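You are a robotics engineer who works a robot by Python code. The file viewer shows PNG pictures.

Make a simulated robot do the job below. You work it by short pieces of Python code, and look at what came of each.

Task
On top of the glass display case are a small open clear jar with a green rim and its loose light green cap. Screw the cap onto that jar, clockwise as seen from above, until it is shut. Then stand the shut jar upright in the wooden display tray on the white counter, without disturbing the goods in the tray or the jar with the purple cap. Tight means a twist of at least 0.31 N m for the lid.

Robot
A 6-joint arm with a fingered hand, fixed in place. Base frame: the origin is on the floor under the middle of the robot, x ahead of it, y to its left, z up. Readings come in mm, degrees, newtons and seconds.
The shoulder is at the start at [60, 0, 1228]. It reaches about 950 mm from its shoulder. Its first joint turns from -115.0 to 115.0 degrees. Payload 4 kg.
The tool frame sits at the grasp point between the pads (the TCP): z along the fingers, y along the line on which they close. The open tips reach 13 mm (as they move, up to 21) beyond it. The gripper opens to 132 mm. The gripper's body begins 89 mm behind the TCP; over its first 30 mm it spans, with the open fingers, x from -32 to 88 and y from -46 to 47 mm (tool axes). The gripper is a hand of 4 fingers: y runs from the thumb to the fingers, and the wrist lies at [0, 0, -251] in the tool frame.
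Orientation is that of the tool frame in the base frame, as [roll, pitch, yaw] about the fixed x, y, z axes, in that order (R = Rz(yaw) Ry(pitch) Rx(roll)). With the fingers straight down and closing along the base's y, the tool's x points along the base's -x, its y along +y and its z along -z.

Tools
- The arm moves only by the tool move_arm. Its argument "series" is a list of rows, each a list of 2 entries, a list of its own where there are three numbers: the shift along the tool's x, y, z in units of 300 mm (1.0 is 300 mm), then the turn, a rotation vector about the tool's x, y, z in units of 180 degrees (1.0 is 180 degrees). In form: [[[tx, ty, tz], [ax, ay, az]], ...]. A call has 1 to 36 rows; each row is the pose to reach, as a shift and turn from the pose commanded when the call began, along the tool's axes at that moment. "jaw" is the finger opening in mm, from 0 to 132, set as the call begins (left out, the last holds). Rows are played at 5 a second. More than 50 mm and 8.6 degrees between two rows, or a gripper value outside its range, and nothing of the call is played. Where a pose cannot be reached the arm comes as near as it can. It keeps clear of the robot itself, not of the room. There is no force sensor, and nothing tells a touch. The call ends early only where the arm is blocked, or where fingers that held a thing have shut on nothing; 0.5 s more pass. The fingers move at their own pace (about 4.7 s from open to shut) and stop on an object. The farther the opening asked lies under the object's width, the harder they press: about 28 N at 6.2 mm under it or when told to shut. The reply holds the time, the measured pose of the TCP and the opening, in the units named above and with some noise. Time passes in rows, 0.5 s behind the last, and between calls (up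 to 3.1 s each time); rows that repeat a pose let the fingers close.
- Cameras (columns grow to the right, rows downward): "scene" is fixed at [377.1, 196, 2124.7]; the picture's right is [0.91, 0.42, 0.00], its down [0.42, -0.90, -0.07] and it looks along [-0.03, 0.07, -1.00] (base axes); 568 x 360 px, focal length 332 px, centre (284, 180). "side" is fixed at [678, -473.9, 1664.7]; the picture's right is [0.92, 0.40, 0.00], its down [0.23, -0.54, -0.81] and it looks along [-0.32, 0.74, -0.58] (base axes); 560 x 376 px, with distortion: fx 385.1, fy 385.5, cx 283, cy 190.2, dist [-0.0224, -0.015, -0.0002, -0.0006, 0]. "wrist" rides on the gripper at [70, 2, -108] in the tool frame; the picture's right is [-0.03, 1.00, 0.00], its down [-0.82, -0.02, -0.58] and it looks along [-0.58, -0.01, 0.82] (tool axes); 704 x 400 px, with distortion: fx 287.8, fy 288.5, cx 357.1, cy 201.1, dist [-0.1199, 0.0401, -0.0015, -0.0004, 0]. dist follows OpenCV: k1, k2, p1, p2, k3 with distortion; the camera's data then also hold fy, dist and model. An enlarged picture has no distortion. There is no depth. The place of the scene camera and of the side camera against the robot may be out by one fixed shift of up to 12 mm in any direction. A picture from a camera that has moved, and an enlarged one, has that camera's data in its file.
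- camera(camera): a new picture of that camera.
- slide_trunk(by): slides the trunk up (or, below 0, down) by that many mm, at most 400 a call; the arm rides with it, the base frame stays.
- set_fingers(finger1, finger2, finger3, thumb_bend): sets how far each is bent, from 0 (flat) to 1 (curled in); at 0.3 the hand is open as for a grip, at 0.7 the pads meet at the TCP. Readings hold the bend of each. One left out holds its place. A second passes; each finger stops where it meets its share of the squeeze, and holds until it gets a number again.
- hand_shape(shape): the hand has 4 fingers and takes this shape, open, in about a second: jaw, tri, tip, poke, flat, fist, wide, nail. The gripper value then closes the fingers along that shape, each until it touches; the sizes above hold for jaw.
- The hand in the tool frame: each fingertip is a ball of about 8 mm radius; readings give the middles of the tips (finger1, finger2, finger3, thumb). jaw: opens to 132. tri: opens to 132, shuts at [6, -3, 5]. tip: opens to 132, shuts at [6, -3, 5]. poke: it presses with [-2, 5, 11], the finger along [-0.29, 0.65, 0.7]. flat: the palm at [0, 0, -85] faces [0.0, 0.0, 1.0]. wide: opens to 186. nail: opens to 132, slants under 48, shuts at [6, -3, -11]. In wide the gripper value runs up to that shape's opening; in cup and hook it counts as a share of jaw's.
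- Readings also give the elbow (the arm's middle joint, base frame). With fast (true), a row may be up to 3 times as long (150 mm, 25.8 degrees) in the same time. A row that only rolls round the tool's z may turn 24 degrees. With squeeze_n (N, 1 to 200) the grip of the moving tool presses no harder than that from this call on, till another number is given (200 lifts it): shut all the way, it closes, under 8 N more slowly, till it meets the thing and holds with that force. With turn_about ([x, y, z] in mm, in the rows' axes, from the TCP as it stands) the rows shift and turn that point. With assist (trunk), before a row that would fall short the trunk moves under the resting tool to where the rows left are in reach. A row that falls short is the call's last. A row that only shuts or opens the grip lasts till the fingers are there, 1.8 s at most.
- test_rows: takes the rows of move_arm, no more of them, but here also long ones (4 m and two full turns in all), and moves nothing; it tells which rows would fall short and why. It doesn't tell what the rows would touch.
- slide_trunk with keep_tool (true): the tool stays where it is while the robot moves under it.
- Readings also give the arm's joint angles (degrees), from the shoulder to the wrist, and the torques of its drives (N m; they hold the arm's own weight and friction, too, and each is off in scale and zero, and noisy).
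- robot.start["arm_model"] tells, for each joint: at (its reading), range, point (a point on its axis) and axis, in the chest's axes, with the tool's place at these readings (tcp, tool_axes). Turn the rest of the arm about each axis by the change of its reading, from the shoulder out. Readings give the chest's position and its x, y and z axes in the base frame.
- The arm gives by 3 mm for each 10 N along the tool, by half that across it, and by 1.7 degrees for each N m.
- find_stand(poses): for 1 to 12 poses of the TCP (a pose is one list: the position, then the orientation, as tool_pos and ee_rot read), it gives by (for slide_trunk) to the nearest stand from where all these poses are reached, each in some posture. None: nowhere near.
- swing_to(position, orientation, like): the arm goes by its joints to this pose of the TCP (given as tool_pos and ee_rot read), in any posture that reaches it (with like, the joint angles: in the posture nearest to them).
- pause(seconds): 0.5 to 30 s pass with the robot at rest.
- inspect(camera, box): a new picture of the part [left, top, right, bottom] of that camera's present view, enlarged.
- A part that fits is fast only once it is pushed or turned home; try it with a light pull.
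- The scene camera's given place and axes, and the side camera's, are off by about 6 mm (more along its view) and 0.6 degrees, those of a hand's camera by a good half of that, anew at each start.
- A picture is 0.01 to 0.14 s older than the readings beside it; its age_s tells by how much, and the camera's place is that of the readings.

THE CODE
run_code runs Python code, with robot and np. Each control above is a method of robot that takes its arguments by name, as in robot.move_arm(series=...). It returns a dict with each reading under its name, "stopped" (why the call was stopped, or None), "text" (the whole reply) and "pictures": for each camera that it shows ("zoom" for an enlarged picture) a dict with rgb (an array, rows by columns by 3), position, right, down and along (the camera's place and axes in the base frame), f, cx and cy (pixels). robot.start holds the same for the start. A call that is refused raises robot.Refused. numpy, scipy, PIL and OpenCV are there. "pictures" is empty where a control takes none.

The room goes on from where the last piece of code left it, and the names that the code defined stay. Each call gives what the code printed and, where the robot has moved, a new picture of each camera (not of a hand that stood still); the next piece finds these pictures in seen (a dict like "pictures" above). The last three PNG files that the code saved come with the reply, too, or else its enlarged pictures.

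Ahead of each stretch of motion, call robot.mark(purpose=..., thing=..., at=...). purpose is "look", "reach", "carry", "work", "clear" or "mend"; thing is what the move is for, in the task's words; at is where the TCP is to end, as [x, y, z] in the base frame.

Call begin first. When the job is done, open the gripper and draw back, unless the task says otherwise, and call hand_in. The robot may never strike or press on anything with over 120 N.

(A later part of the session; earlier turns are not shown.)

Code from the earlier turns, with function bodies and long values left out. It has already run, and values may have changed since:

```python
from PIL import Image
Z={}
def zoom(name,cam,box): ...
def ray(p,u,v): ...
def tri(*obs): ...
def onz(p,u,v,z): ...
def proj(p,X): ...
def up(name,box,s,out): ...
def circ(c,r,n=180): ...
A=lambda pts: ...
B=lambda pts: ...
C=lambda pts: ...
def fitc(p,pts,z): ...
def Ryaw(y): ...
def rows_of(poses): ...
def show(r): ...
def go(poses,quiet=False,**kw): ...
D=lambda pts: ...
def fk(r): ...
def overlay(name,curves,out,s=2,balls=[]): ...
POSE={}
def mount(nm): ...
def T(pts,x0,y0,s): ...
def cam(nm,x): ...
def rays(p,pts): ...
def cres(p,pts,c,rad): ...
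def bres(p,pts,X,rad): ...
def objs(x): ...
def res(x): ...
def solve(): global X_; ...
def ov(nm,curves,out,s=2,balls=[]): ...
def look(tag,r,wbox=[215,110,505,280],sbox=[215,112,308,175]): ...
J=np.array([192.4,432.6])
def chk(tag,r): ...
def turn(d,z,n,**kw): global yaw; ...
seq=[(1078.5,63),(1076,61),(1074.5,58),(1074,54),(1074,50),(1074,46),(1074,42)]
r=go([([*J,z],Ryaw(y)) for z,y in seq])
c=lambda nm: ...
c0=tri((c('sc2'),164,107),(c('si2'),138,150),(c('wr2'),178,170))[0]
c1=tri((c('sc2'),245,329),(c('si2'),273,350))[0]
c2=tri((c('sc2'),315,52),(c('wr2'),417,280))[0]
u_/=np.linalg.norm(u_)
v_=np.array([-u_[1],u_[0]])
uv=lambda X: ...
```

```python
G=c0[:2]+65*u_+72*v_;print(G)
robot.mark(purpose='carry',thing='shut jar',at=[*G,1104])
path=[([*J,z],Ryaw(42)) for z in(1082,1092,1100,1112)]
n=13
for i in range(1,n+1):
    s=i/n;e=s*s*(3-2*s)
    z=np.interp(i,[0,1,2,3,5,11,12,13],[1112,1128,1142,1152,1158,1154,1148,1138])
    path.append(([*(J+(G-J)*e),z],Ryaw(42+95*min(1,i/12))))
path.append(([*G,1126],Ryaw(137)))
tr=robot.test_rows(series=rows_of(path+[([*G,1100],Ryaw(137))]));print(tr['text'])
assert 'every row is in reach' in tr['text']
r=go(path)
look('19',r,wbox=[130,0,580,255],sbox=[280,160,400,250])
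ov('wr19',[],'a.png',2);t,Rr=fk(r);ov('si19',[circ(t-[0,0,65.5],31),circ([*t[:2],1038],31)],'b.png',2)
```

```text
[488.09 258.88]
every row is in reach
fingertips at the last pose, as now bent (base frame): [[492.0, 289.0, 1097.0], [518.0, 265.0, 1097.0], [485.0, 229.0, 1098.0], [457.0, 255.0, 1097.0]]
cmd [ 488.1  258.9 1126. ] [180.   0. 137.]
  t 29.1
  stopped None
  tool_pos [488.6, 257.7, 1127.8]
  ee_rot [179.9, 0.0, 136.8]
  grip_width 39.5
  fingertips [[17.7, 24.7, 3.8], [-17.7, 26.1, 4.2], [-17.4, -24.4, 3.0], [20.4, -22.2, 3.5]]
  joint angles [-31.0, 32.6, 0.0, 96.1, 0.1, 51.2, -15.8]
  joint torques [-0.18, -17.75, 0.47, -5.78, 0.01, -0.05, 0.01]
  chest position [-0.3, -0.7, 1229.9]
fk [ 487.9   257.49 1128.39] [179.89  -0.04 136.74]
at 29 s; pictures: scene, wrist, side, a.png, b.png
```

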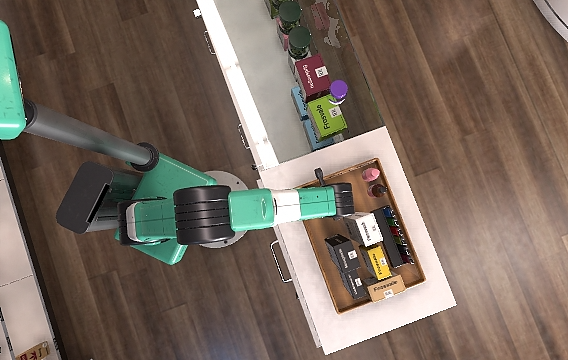

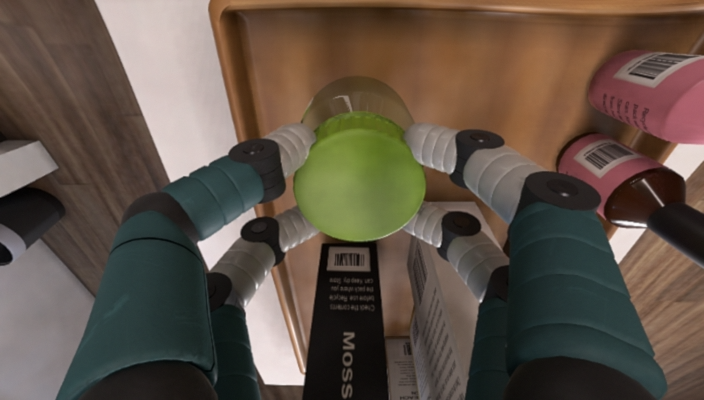

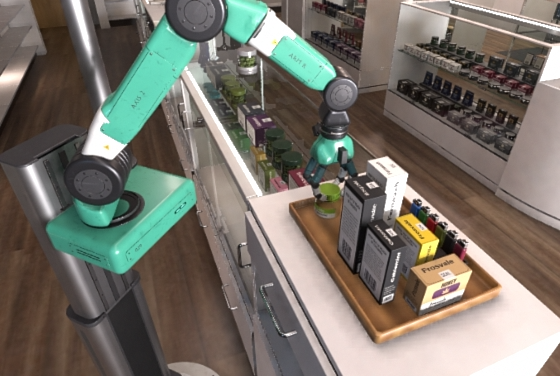

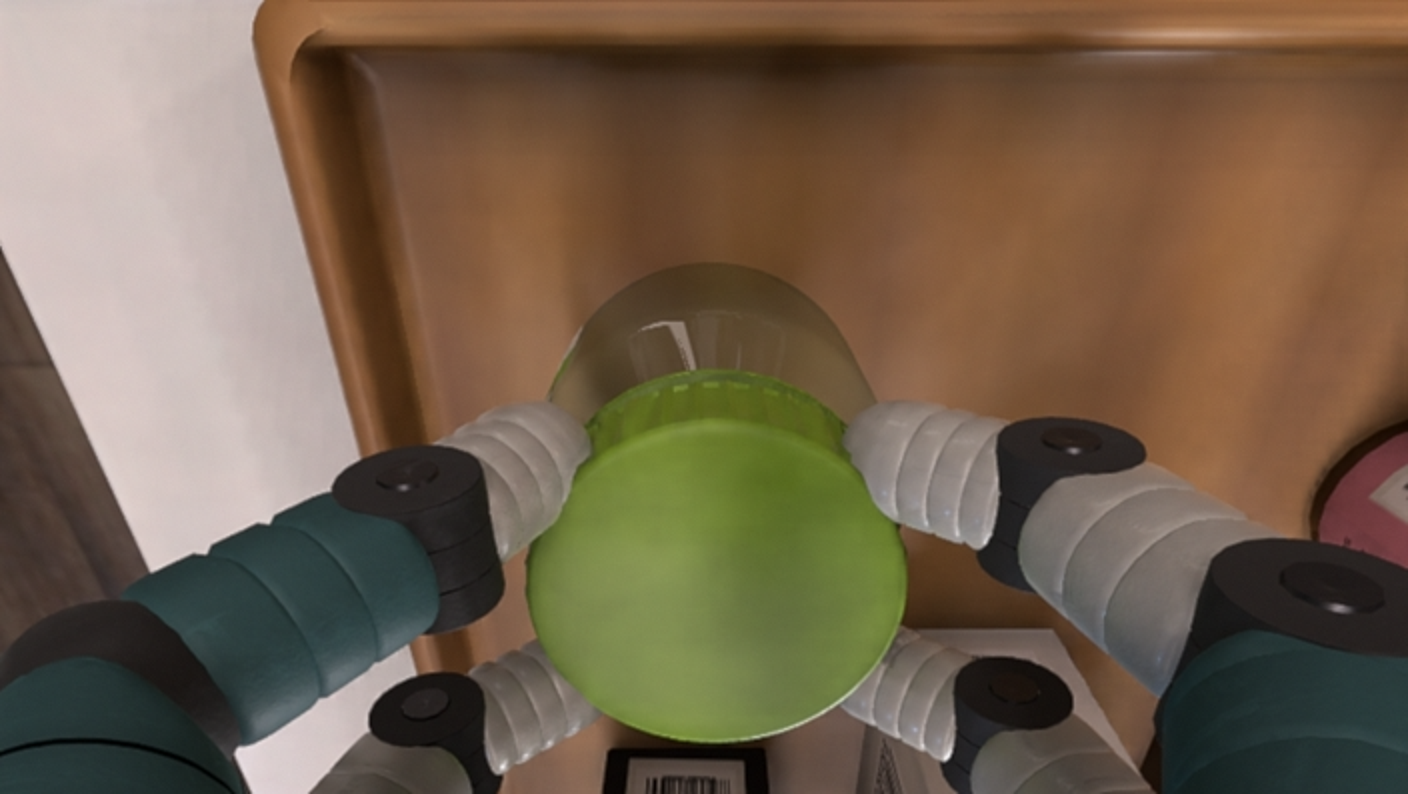

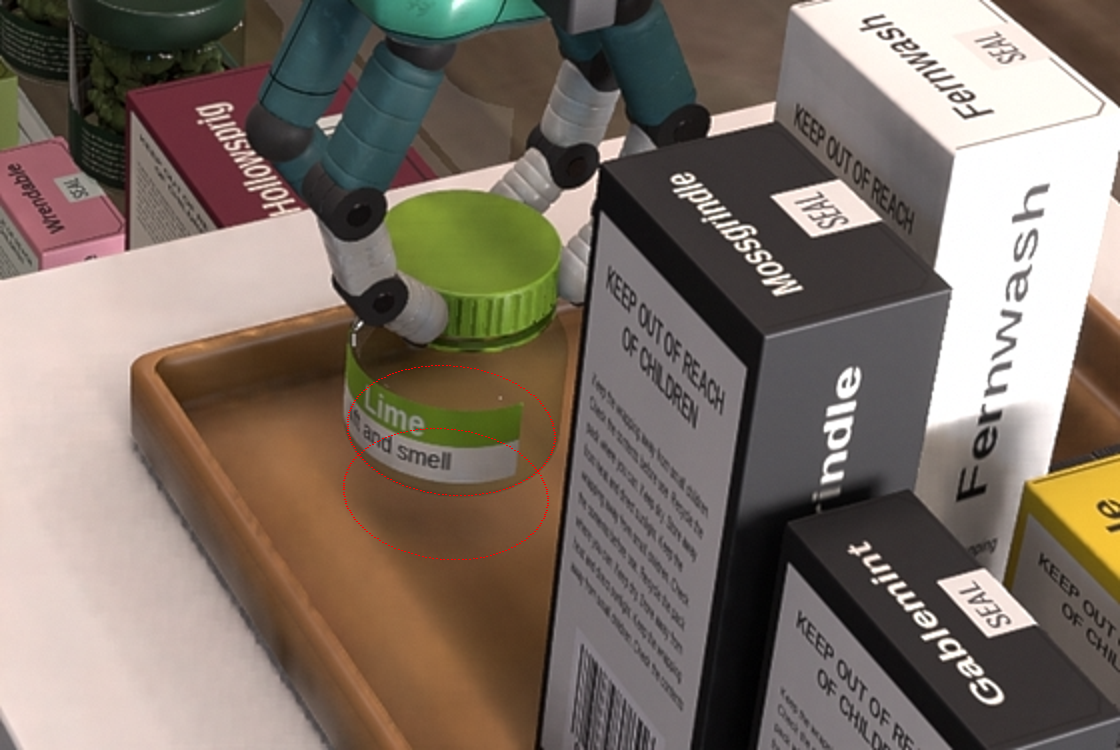

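```python
F,e=tri((c('wr19'),303.3,374.3),(c('si18'),268,343));print('floor',F,e)
zf=float(np.clip(F[2],1033,1042))
zt=zf+65.5-2.2-1.5;print(zt)
robot.mark(purpose='carry',thing='shut jar',at=[*G,zt])
r=go([([*G,z],Ryaw(137)) for z in(1118,zt+10,zt+6,zt+3.5,zt+1.5,zt)])
look('20',r,wbox=[130,0,580,255],sbox=[280,160,400,250])
t,Rr=fk(r);ov('si20',[circ([*t[:2],zf],31)],'b.png',2)
```

```text
floor [ 547.8  152.9 1039.4] [array([-0.6, -0.3, -0.1]), array([0.6, 0.3, 0.1])]
1101.2
cmd [ 488.1  258.9 1101.2] [180.   0. 137.]
  t 30.5
  stopped None
  tool_pos [487.9, 257.9, 1107.4]
  ee_rot [179.5, 0.0, 136.6]
  grip_width 39.1
  fingertips [[17.7, 24.7, 3.8], [-17.7, 26.1, 4.2], [-17.4, -24.4, 3.0], [20.4, -22.2, 3.5]]
  joint angles [-31.0, 34.3, 0.0, 97.6, 0.2, 47.7, -15.8]
  joint torques [-0.28, -13.08, 0.55, -3.86, -0.03, -0.16, 0.05]
  chest position [-0.8, -0.8, 1230.0]
fk [ 488.68  258.32 1107.07] [179.58  -0.03 136.67]
at 31 s; pictures: scene, wrist, side, b.png
```

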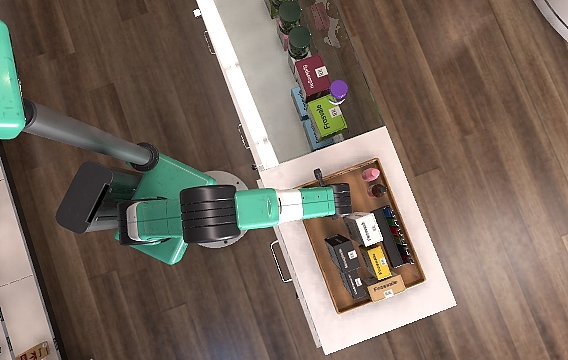

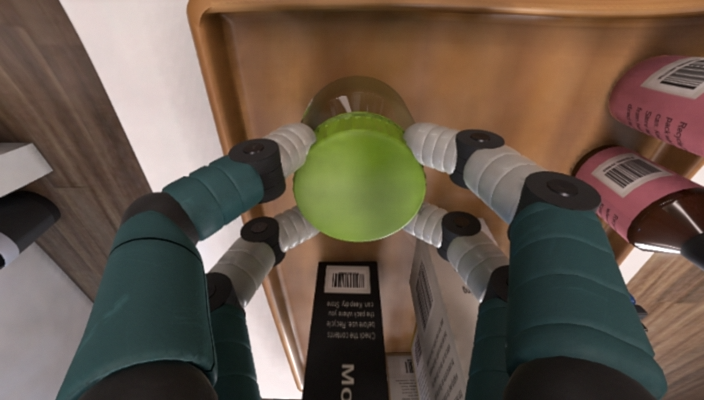

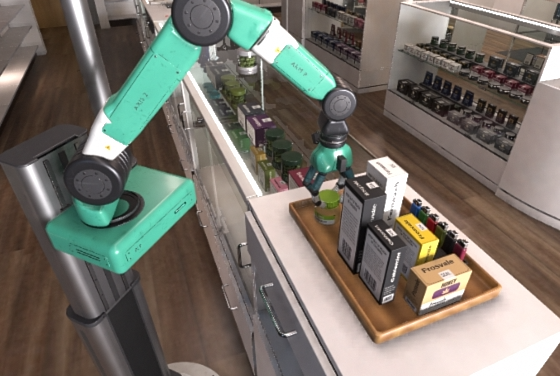

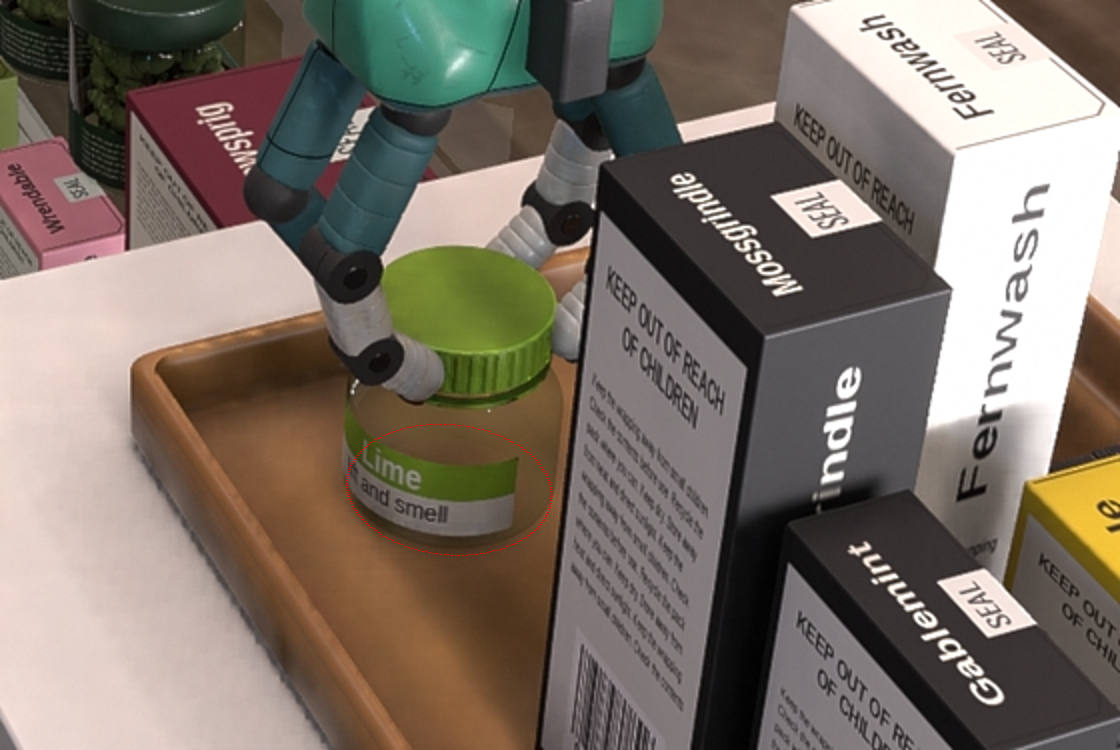

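```python
E=G-85*u_-25*v_
robot.mark(purpose='clear',thing='shut jar',at=[*E,1260])
R=Ryaw(137)
r=go([([*G,zt+3],R),([*G,zt+4],R),([*G,zt+4.5],R),([*G,zt+5],R)],jaw=66)
assert r['grip_width']>58
r=go([([*(G+(E-G)*s),z],R) for s,z in((0,1120),(.05,1146),(.25,1180),(.55,1215),(.85,1245),(1,1260))])
zoom('si21','side',[280,160,400,250]);zoom('si22','side',[240,110,520,350]);zoom('sc22','scene',[270,130,450,330])
Image.fromarray(np.vstack([np.hstack([Z['si2']['rgb'],Z['si22']['rgb']]),np.hstack([Z['sc2']['rgb'][:,:560],Z['sc22']['rgb'][:,:560]])])).save('a.png')
up('si21',(0,0,560,375),2,'b.png')
```

```text
cmd [ 488.1  258.9 1106.2] [180.   0. 137.]
  t 31.6
  stopped None
  tool_pos [488.3, 258.3, 1107.0]
  ee_rot [179.8, 0.0, 136.8]
  grip_width 66.1
  fingertips [[18.2, 40.4, 5.0], [-17.4, 41.1, 5.2], [-18.1, -40.4, 5.3], [18.1, -41.2, 4.7]]
  joint angles [-31.1, 34.4, 0.0, 97.4, 0.1, 48.0, -15.7]
  joint torques [-0.29, -17.28, 0.54, -5.59, 0.04, 0.06, -0.02]
  chest position [-0.1, -0.6, 1229.8]
cmd [ 410.5  301.6 1260. ] [180.   0. 137.]
  t 33.3
  stopped None
  tool_pos [411.1, 302.3, 1259.8]
  ee_rot [179.8, 0.1, 136.8]
  grip_width 65.7
  fingertips [[18.2, 40.4, 5.0], [-17.4, 41.1, 5.2], [-18.1, -40.4, 5.3], [17.6, -41.4, 4.9]]
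  joint angles [-40.7, 19.9, 0.0, 90.9, 0.0, 69.0, -6.0]
  joint torques [0.37, -13.88, 0.74, -6.22, 0.14, 0.09, -0.05]
  chest position [0.1, -0.6, 1229.9]
si21 (375, 560, 3) {'position': array([ 678. , -473.9, 1664.7]), 'right': array([0.92, 0.4 , 0.  ]), 'down': array([ 0.23, -0.54, -0.81]), 'along': array([-0.32,  0.74, -0.58]), 'f': 1603.0, 'cx': 41.8, 'cy': 125.8, 'age_s': 0.026}
si22 (375, 560, 3) {'position': array([ 678. , -473.9, 1664.7]), 'right': array([0.92, 0.4 , 0.  ]), 'down': array([ 0.23, -0.54, -0.81]), 'along': array([-0.32,  0.74, -0.58]), 'f': 592.9, 'cx': 127.2, 'cy': 124.9, 'age_s': 0.026}
sc22 (360, 568, 3) {'position': array([ 377.1,  196. , 2124.7]), 'right': array([0.91, 0.42, 0.  ]), 'down': array([ 0.42, -0.9 , -0.07]), 'along': array([-0.03,  0.07, -1.  ]), 'f': 597.9, 'cx': 147.2, 'cy': 90.0, 'age_s': 0.02}
at 33 s; pictures: scene, wrist, side, sc22.png, a.png, b.png
```

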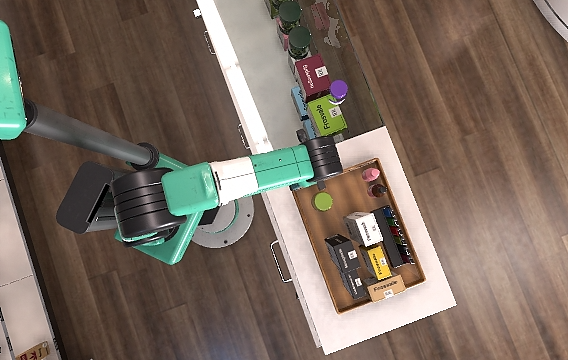

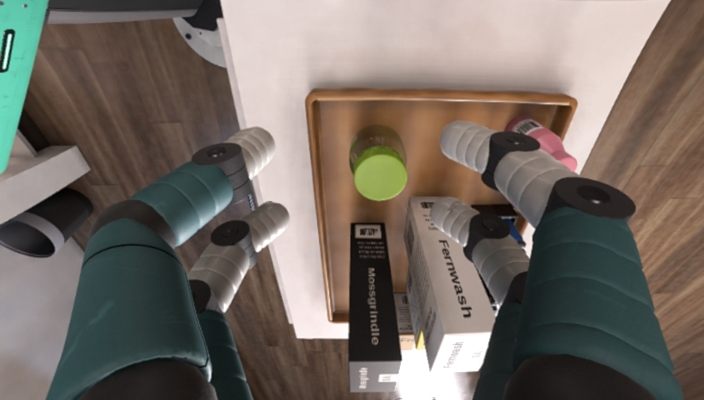

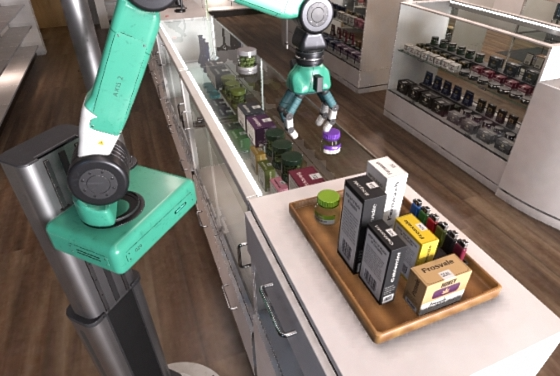

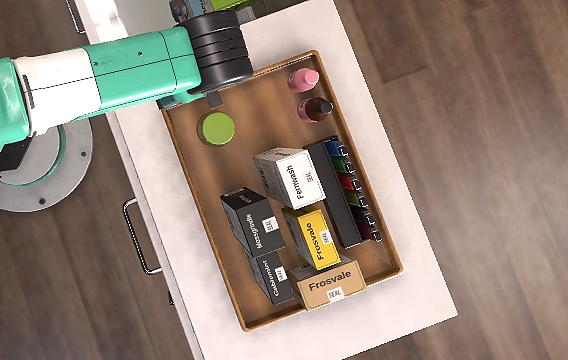

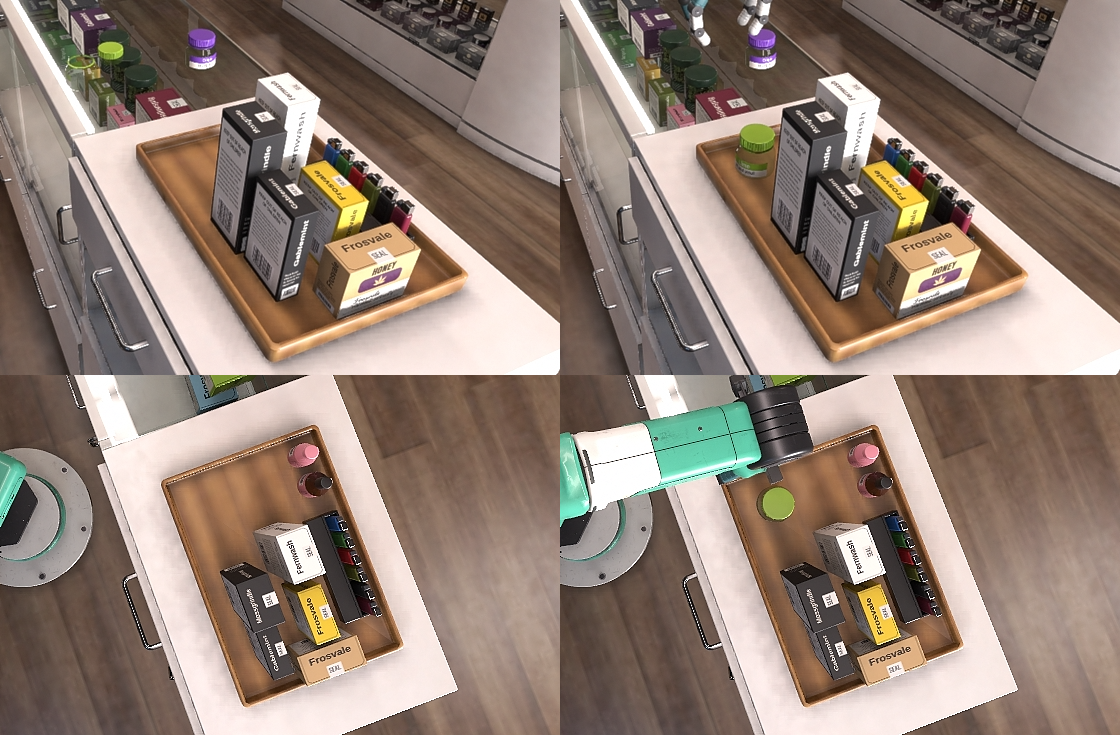

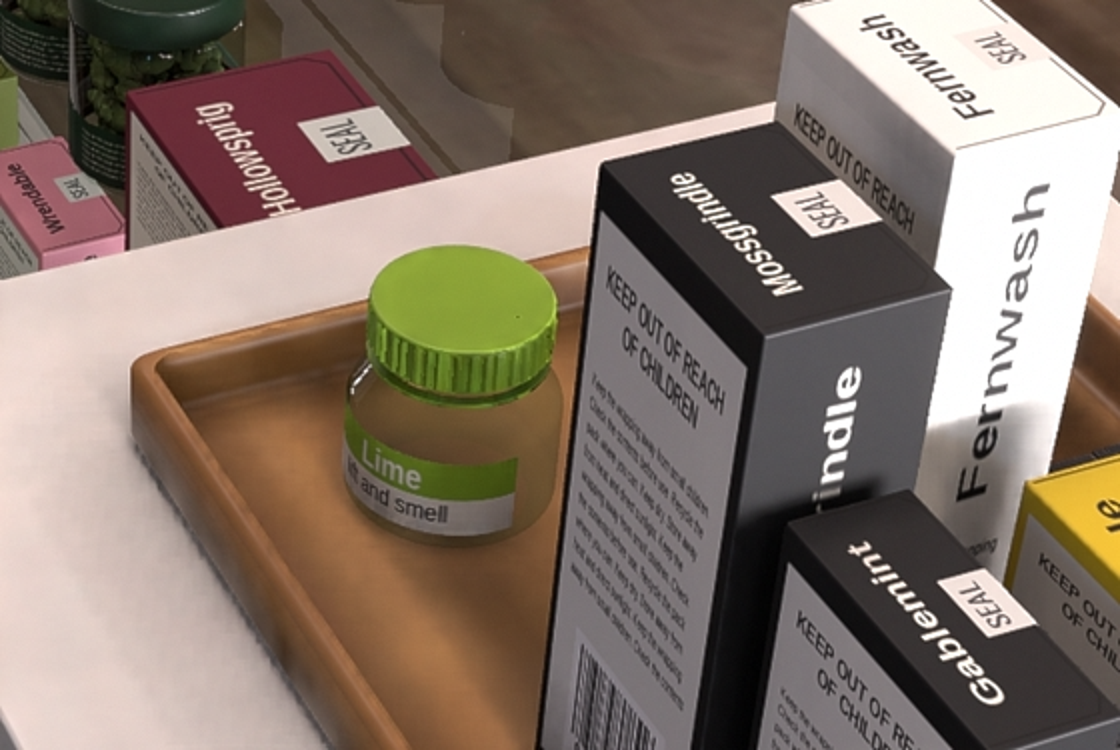

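Request:
hand_in()

```text
Handed in.
```

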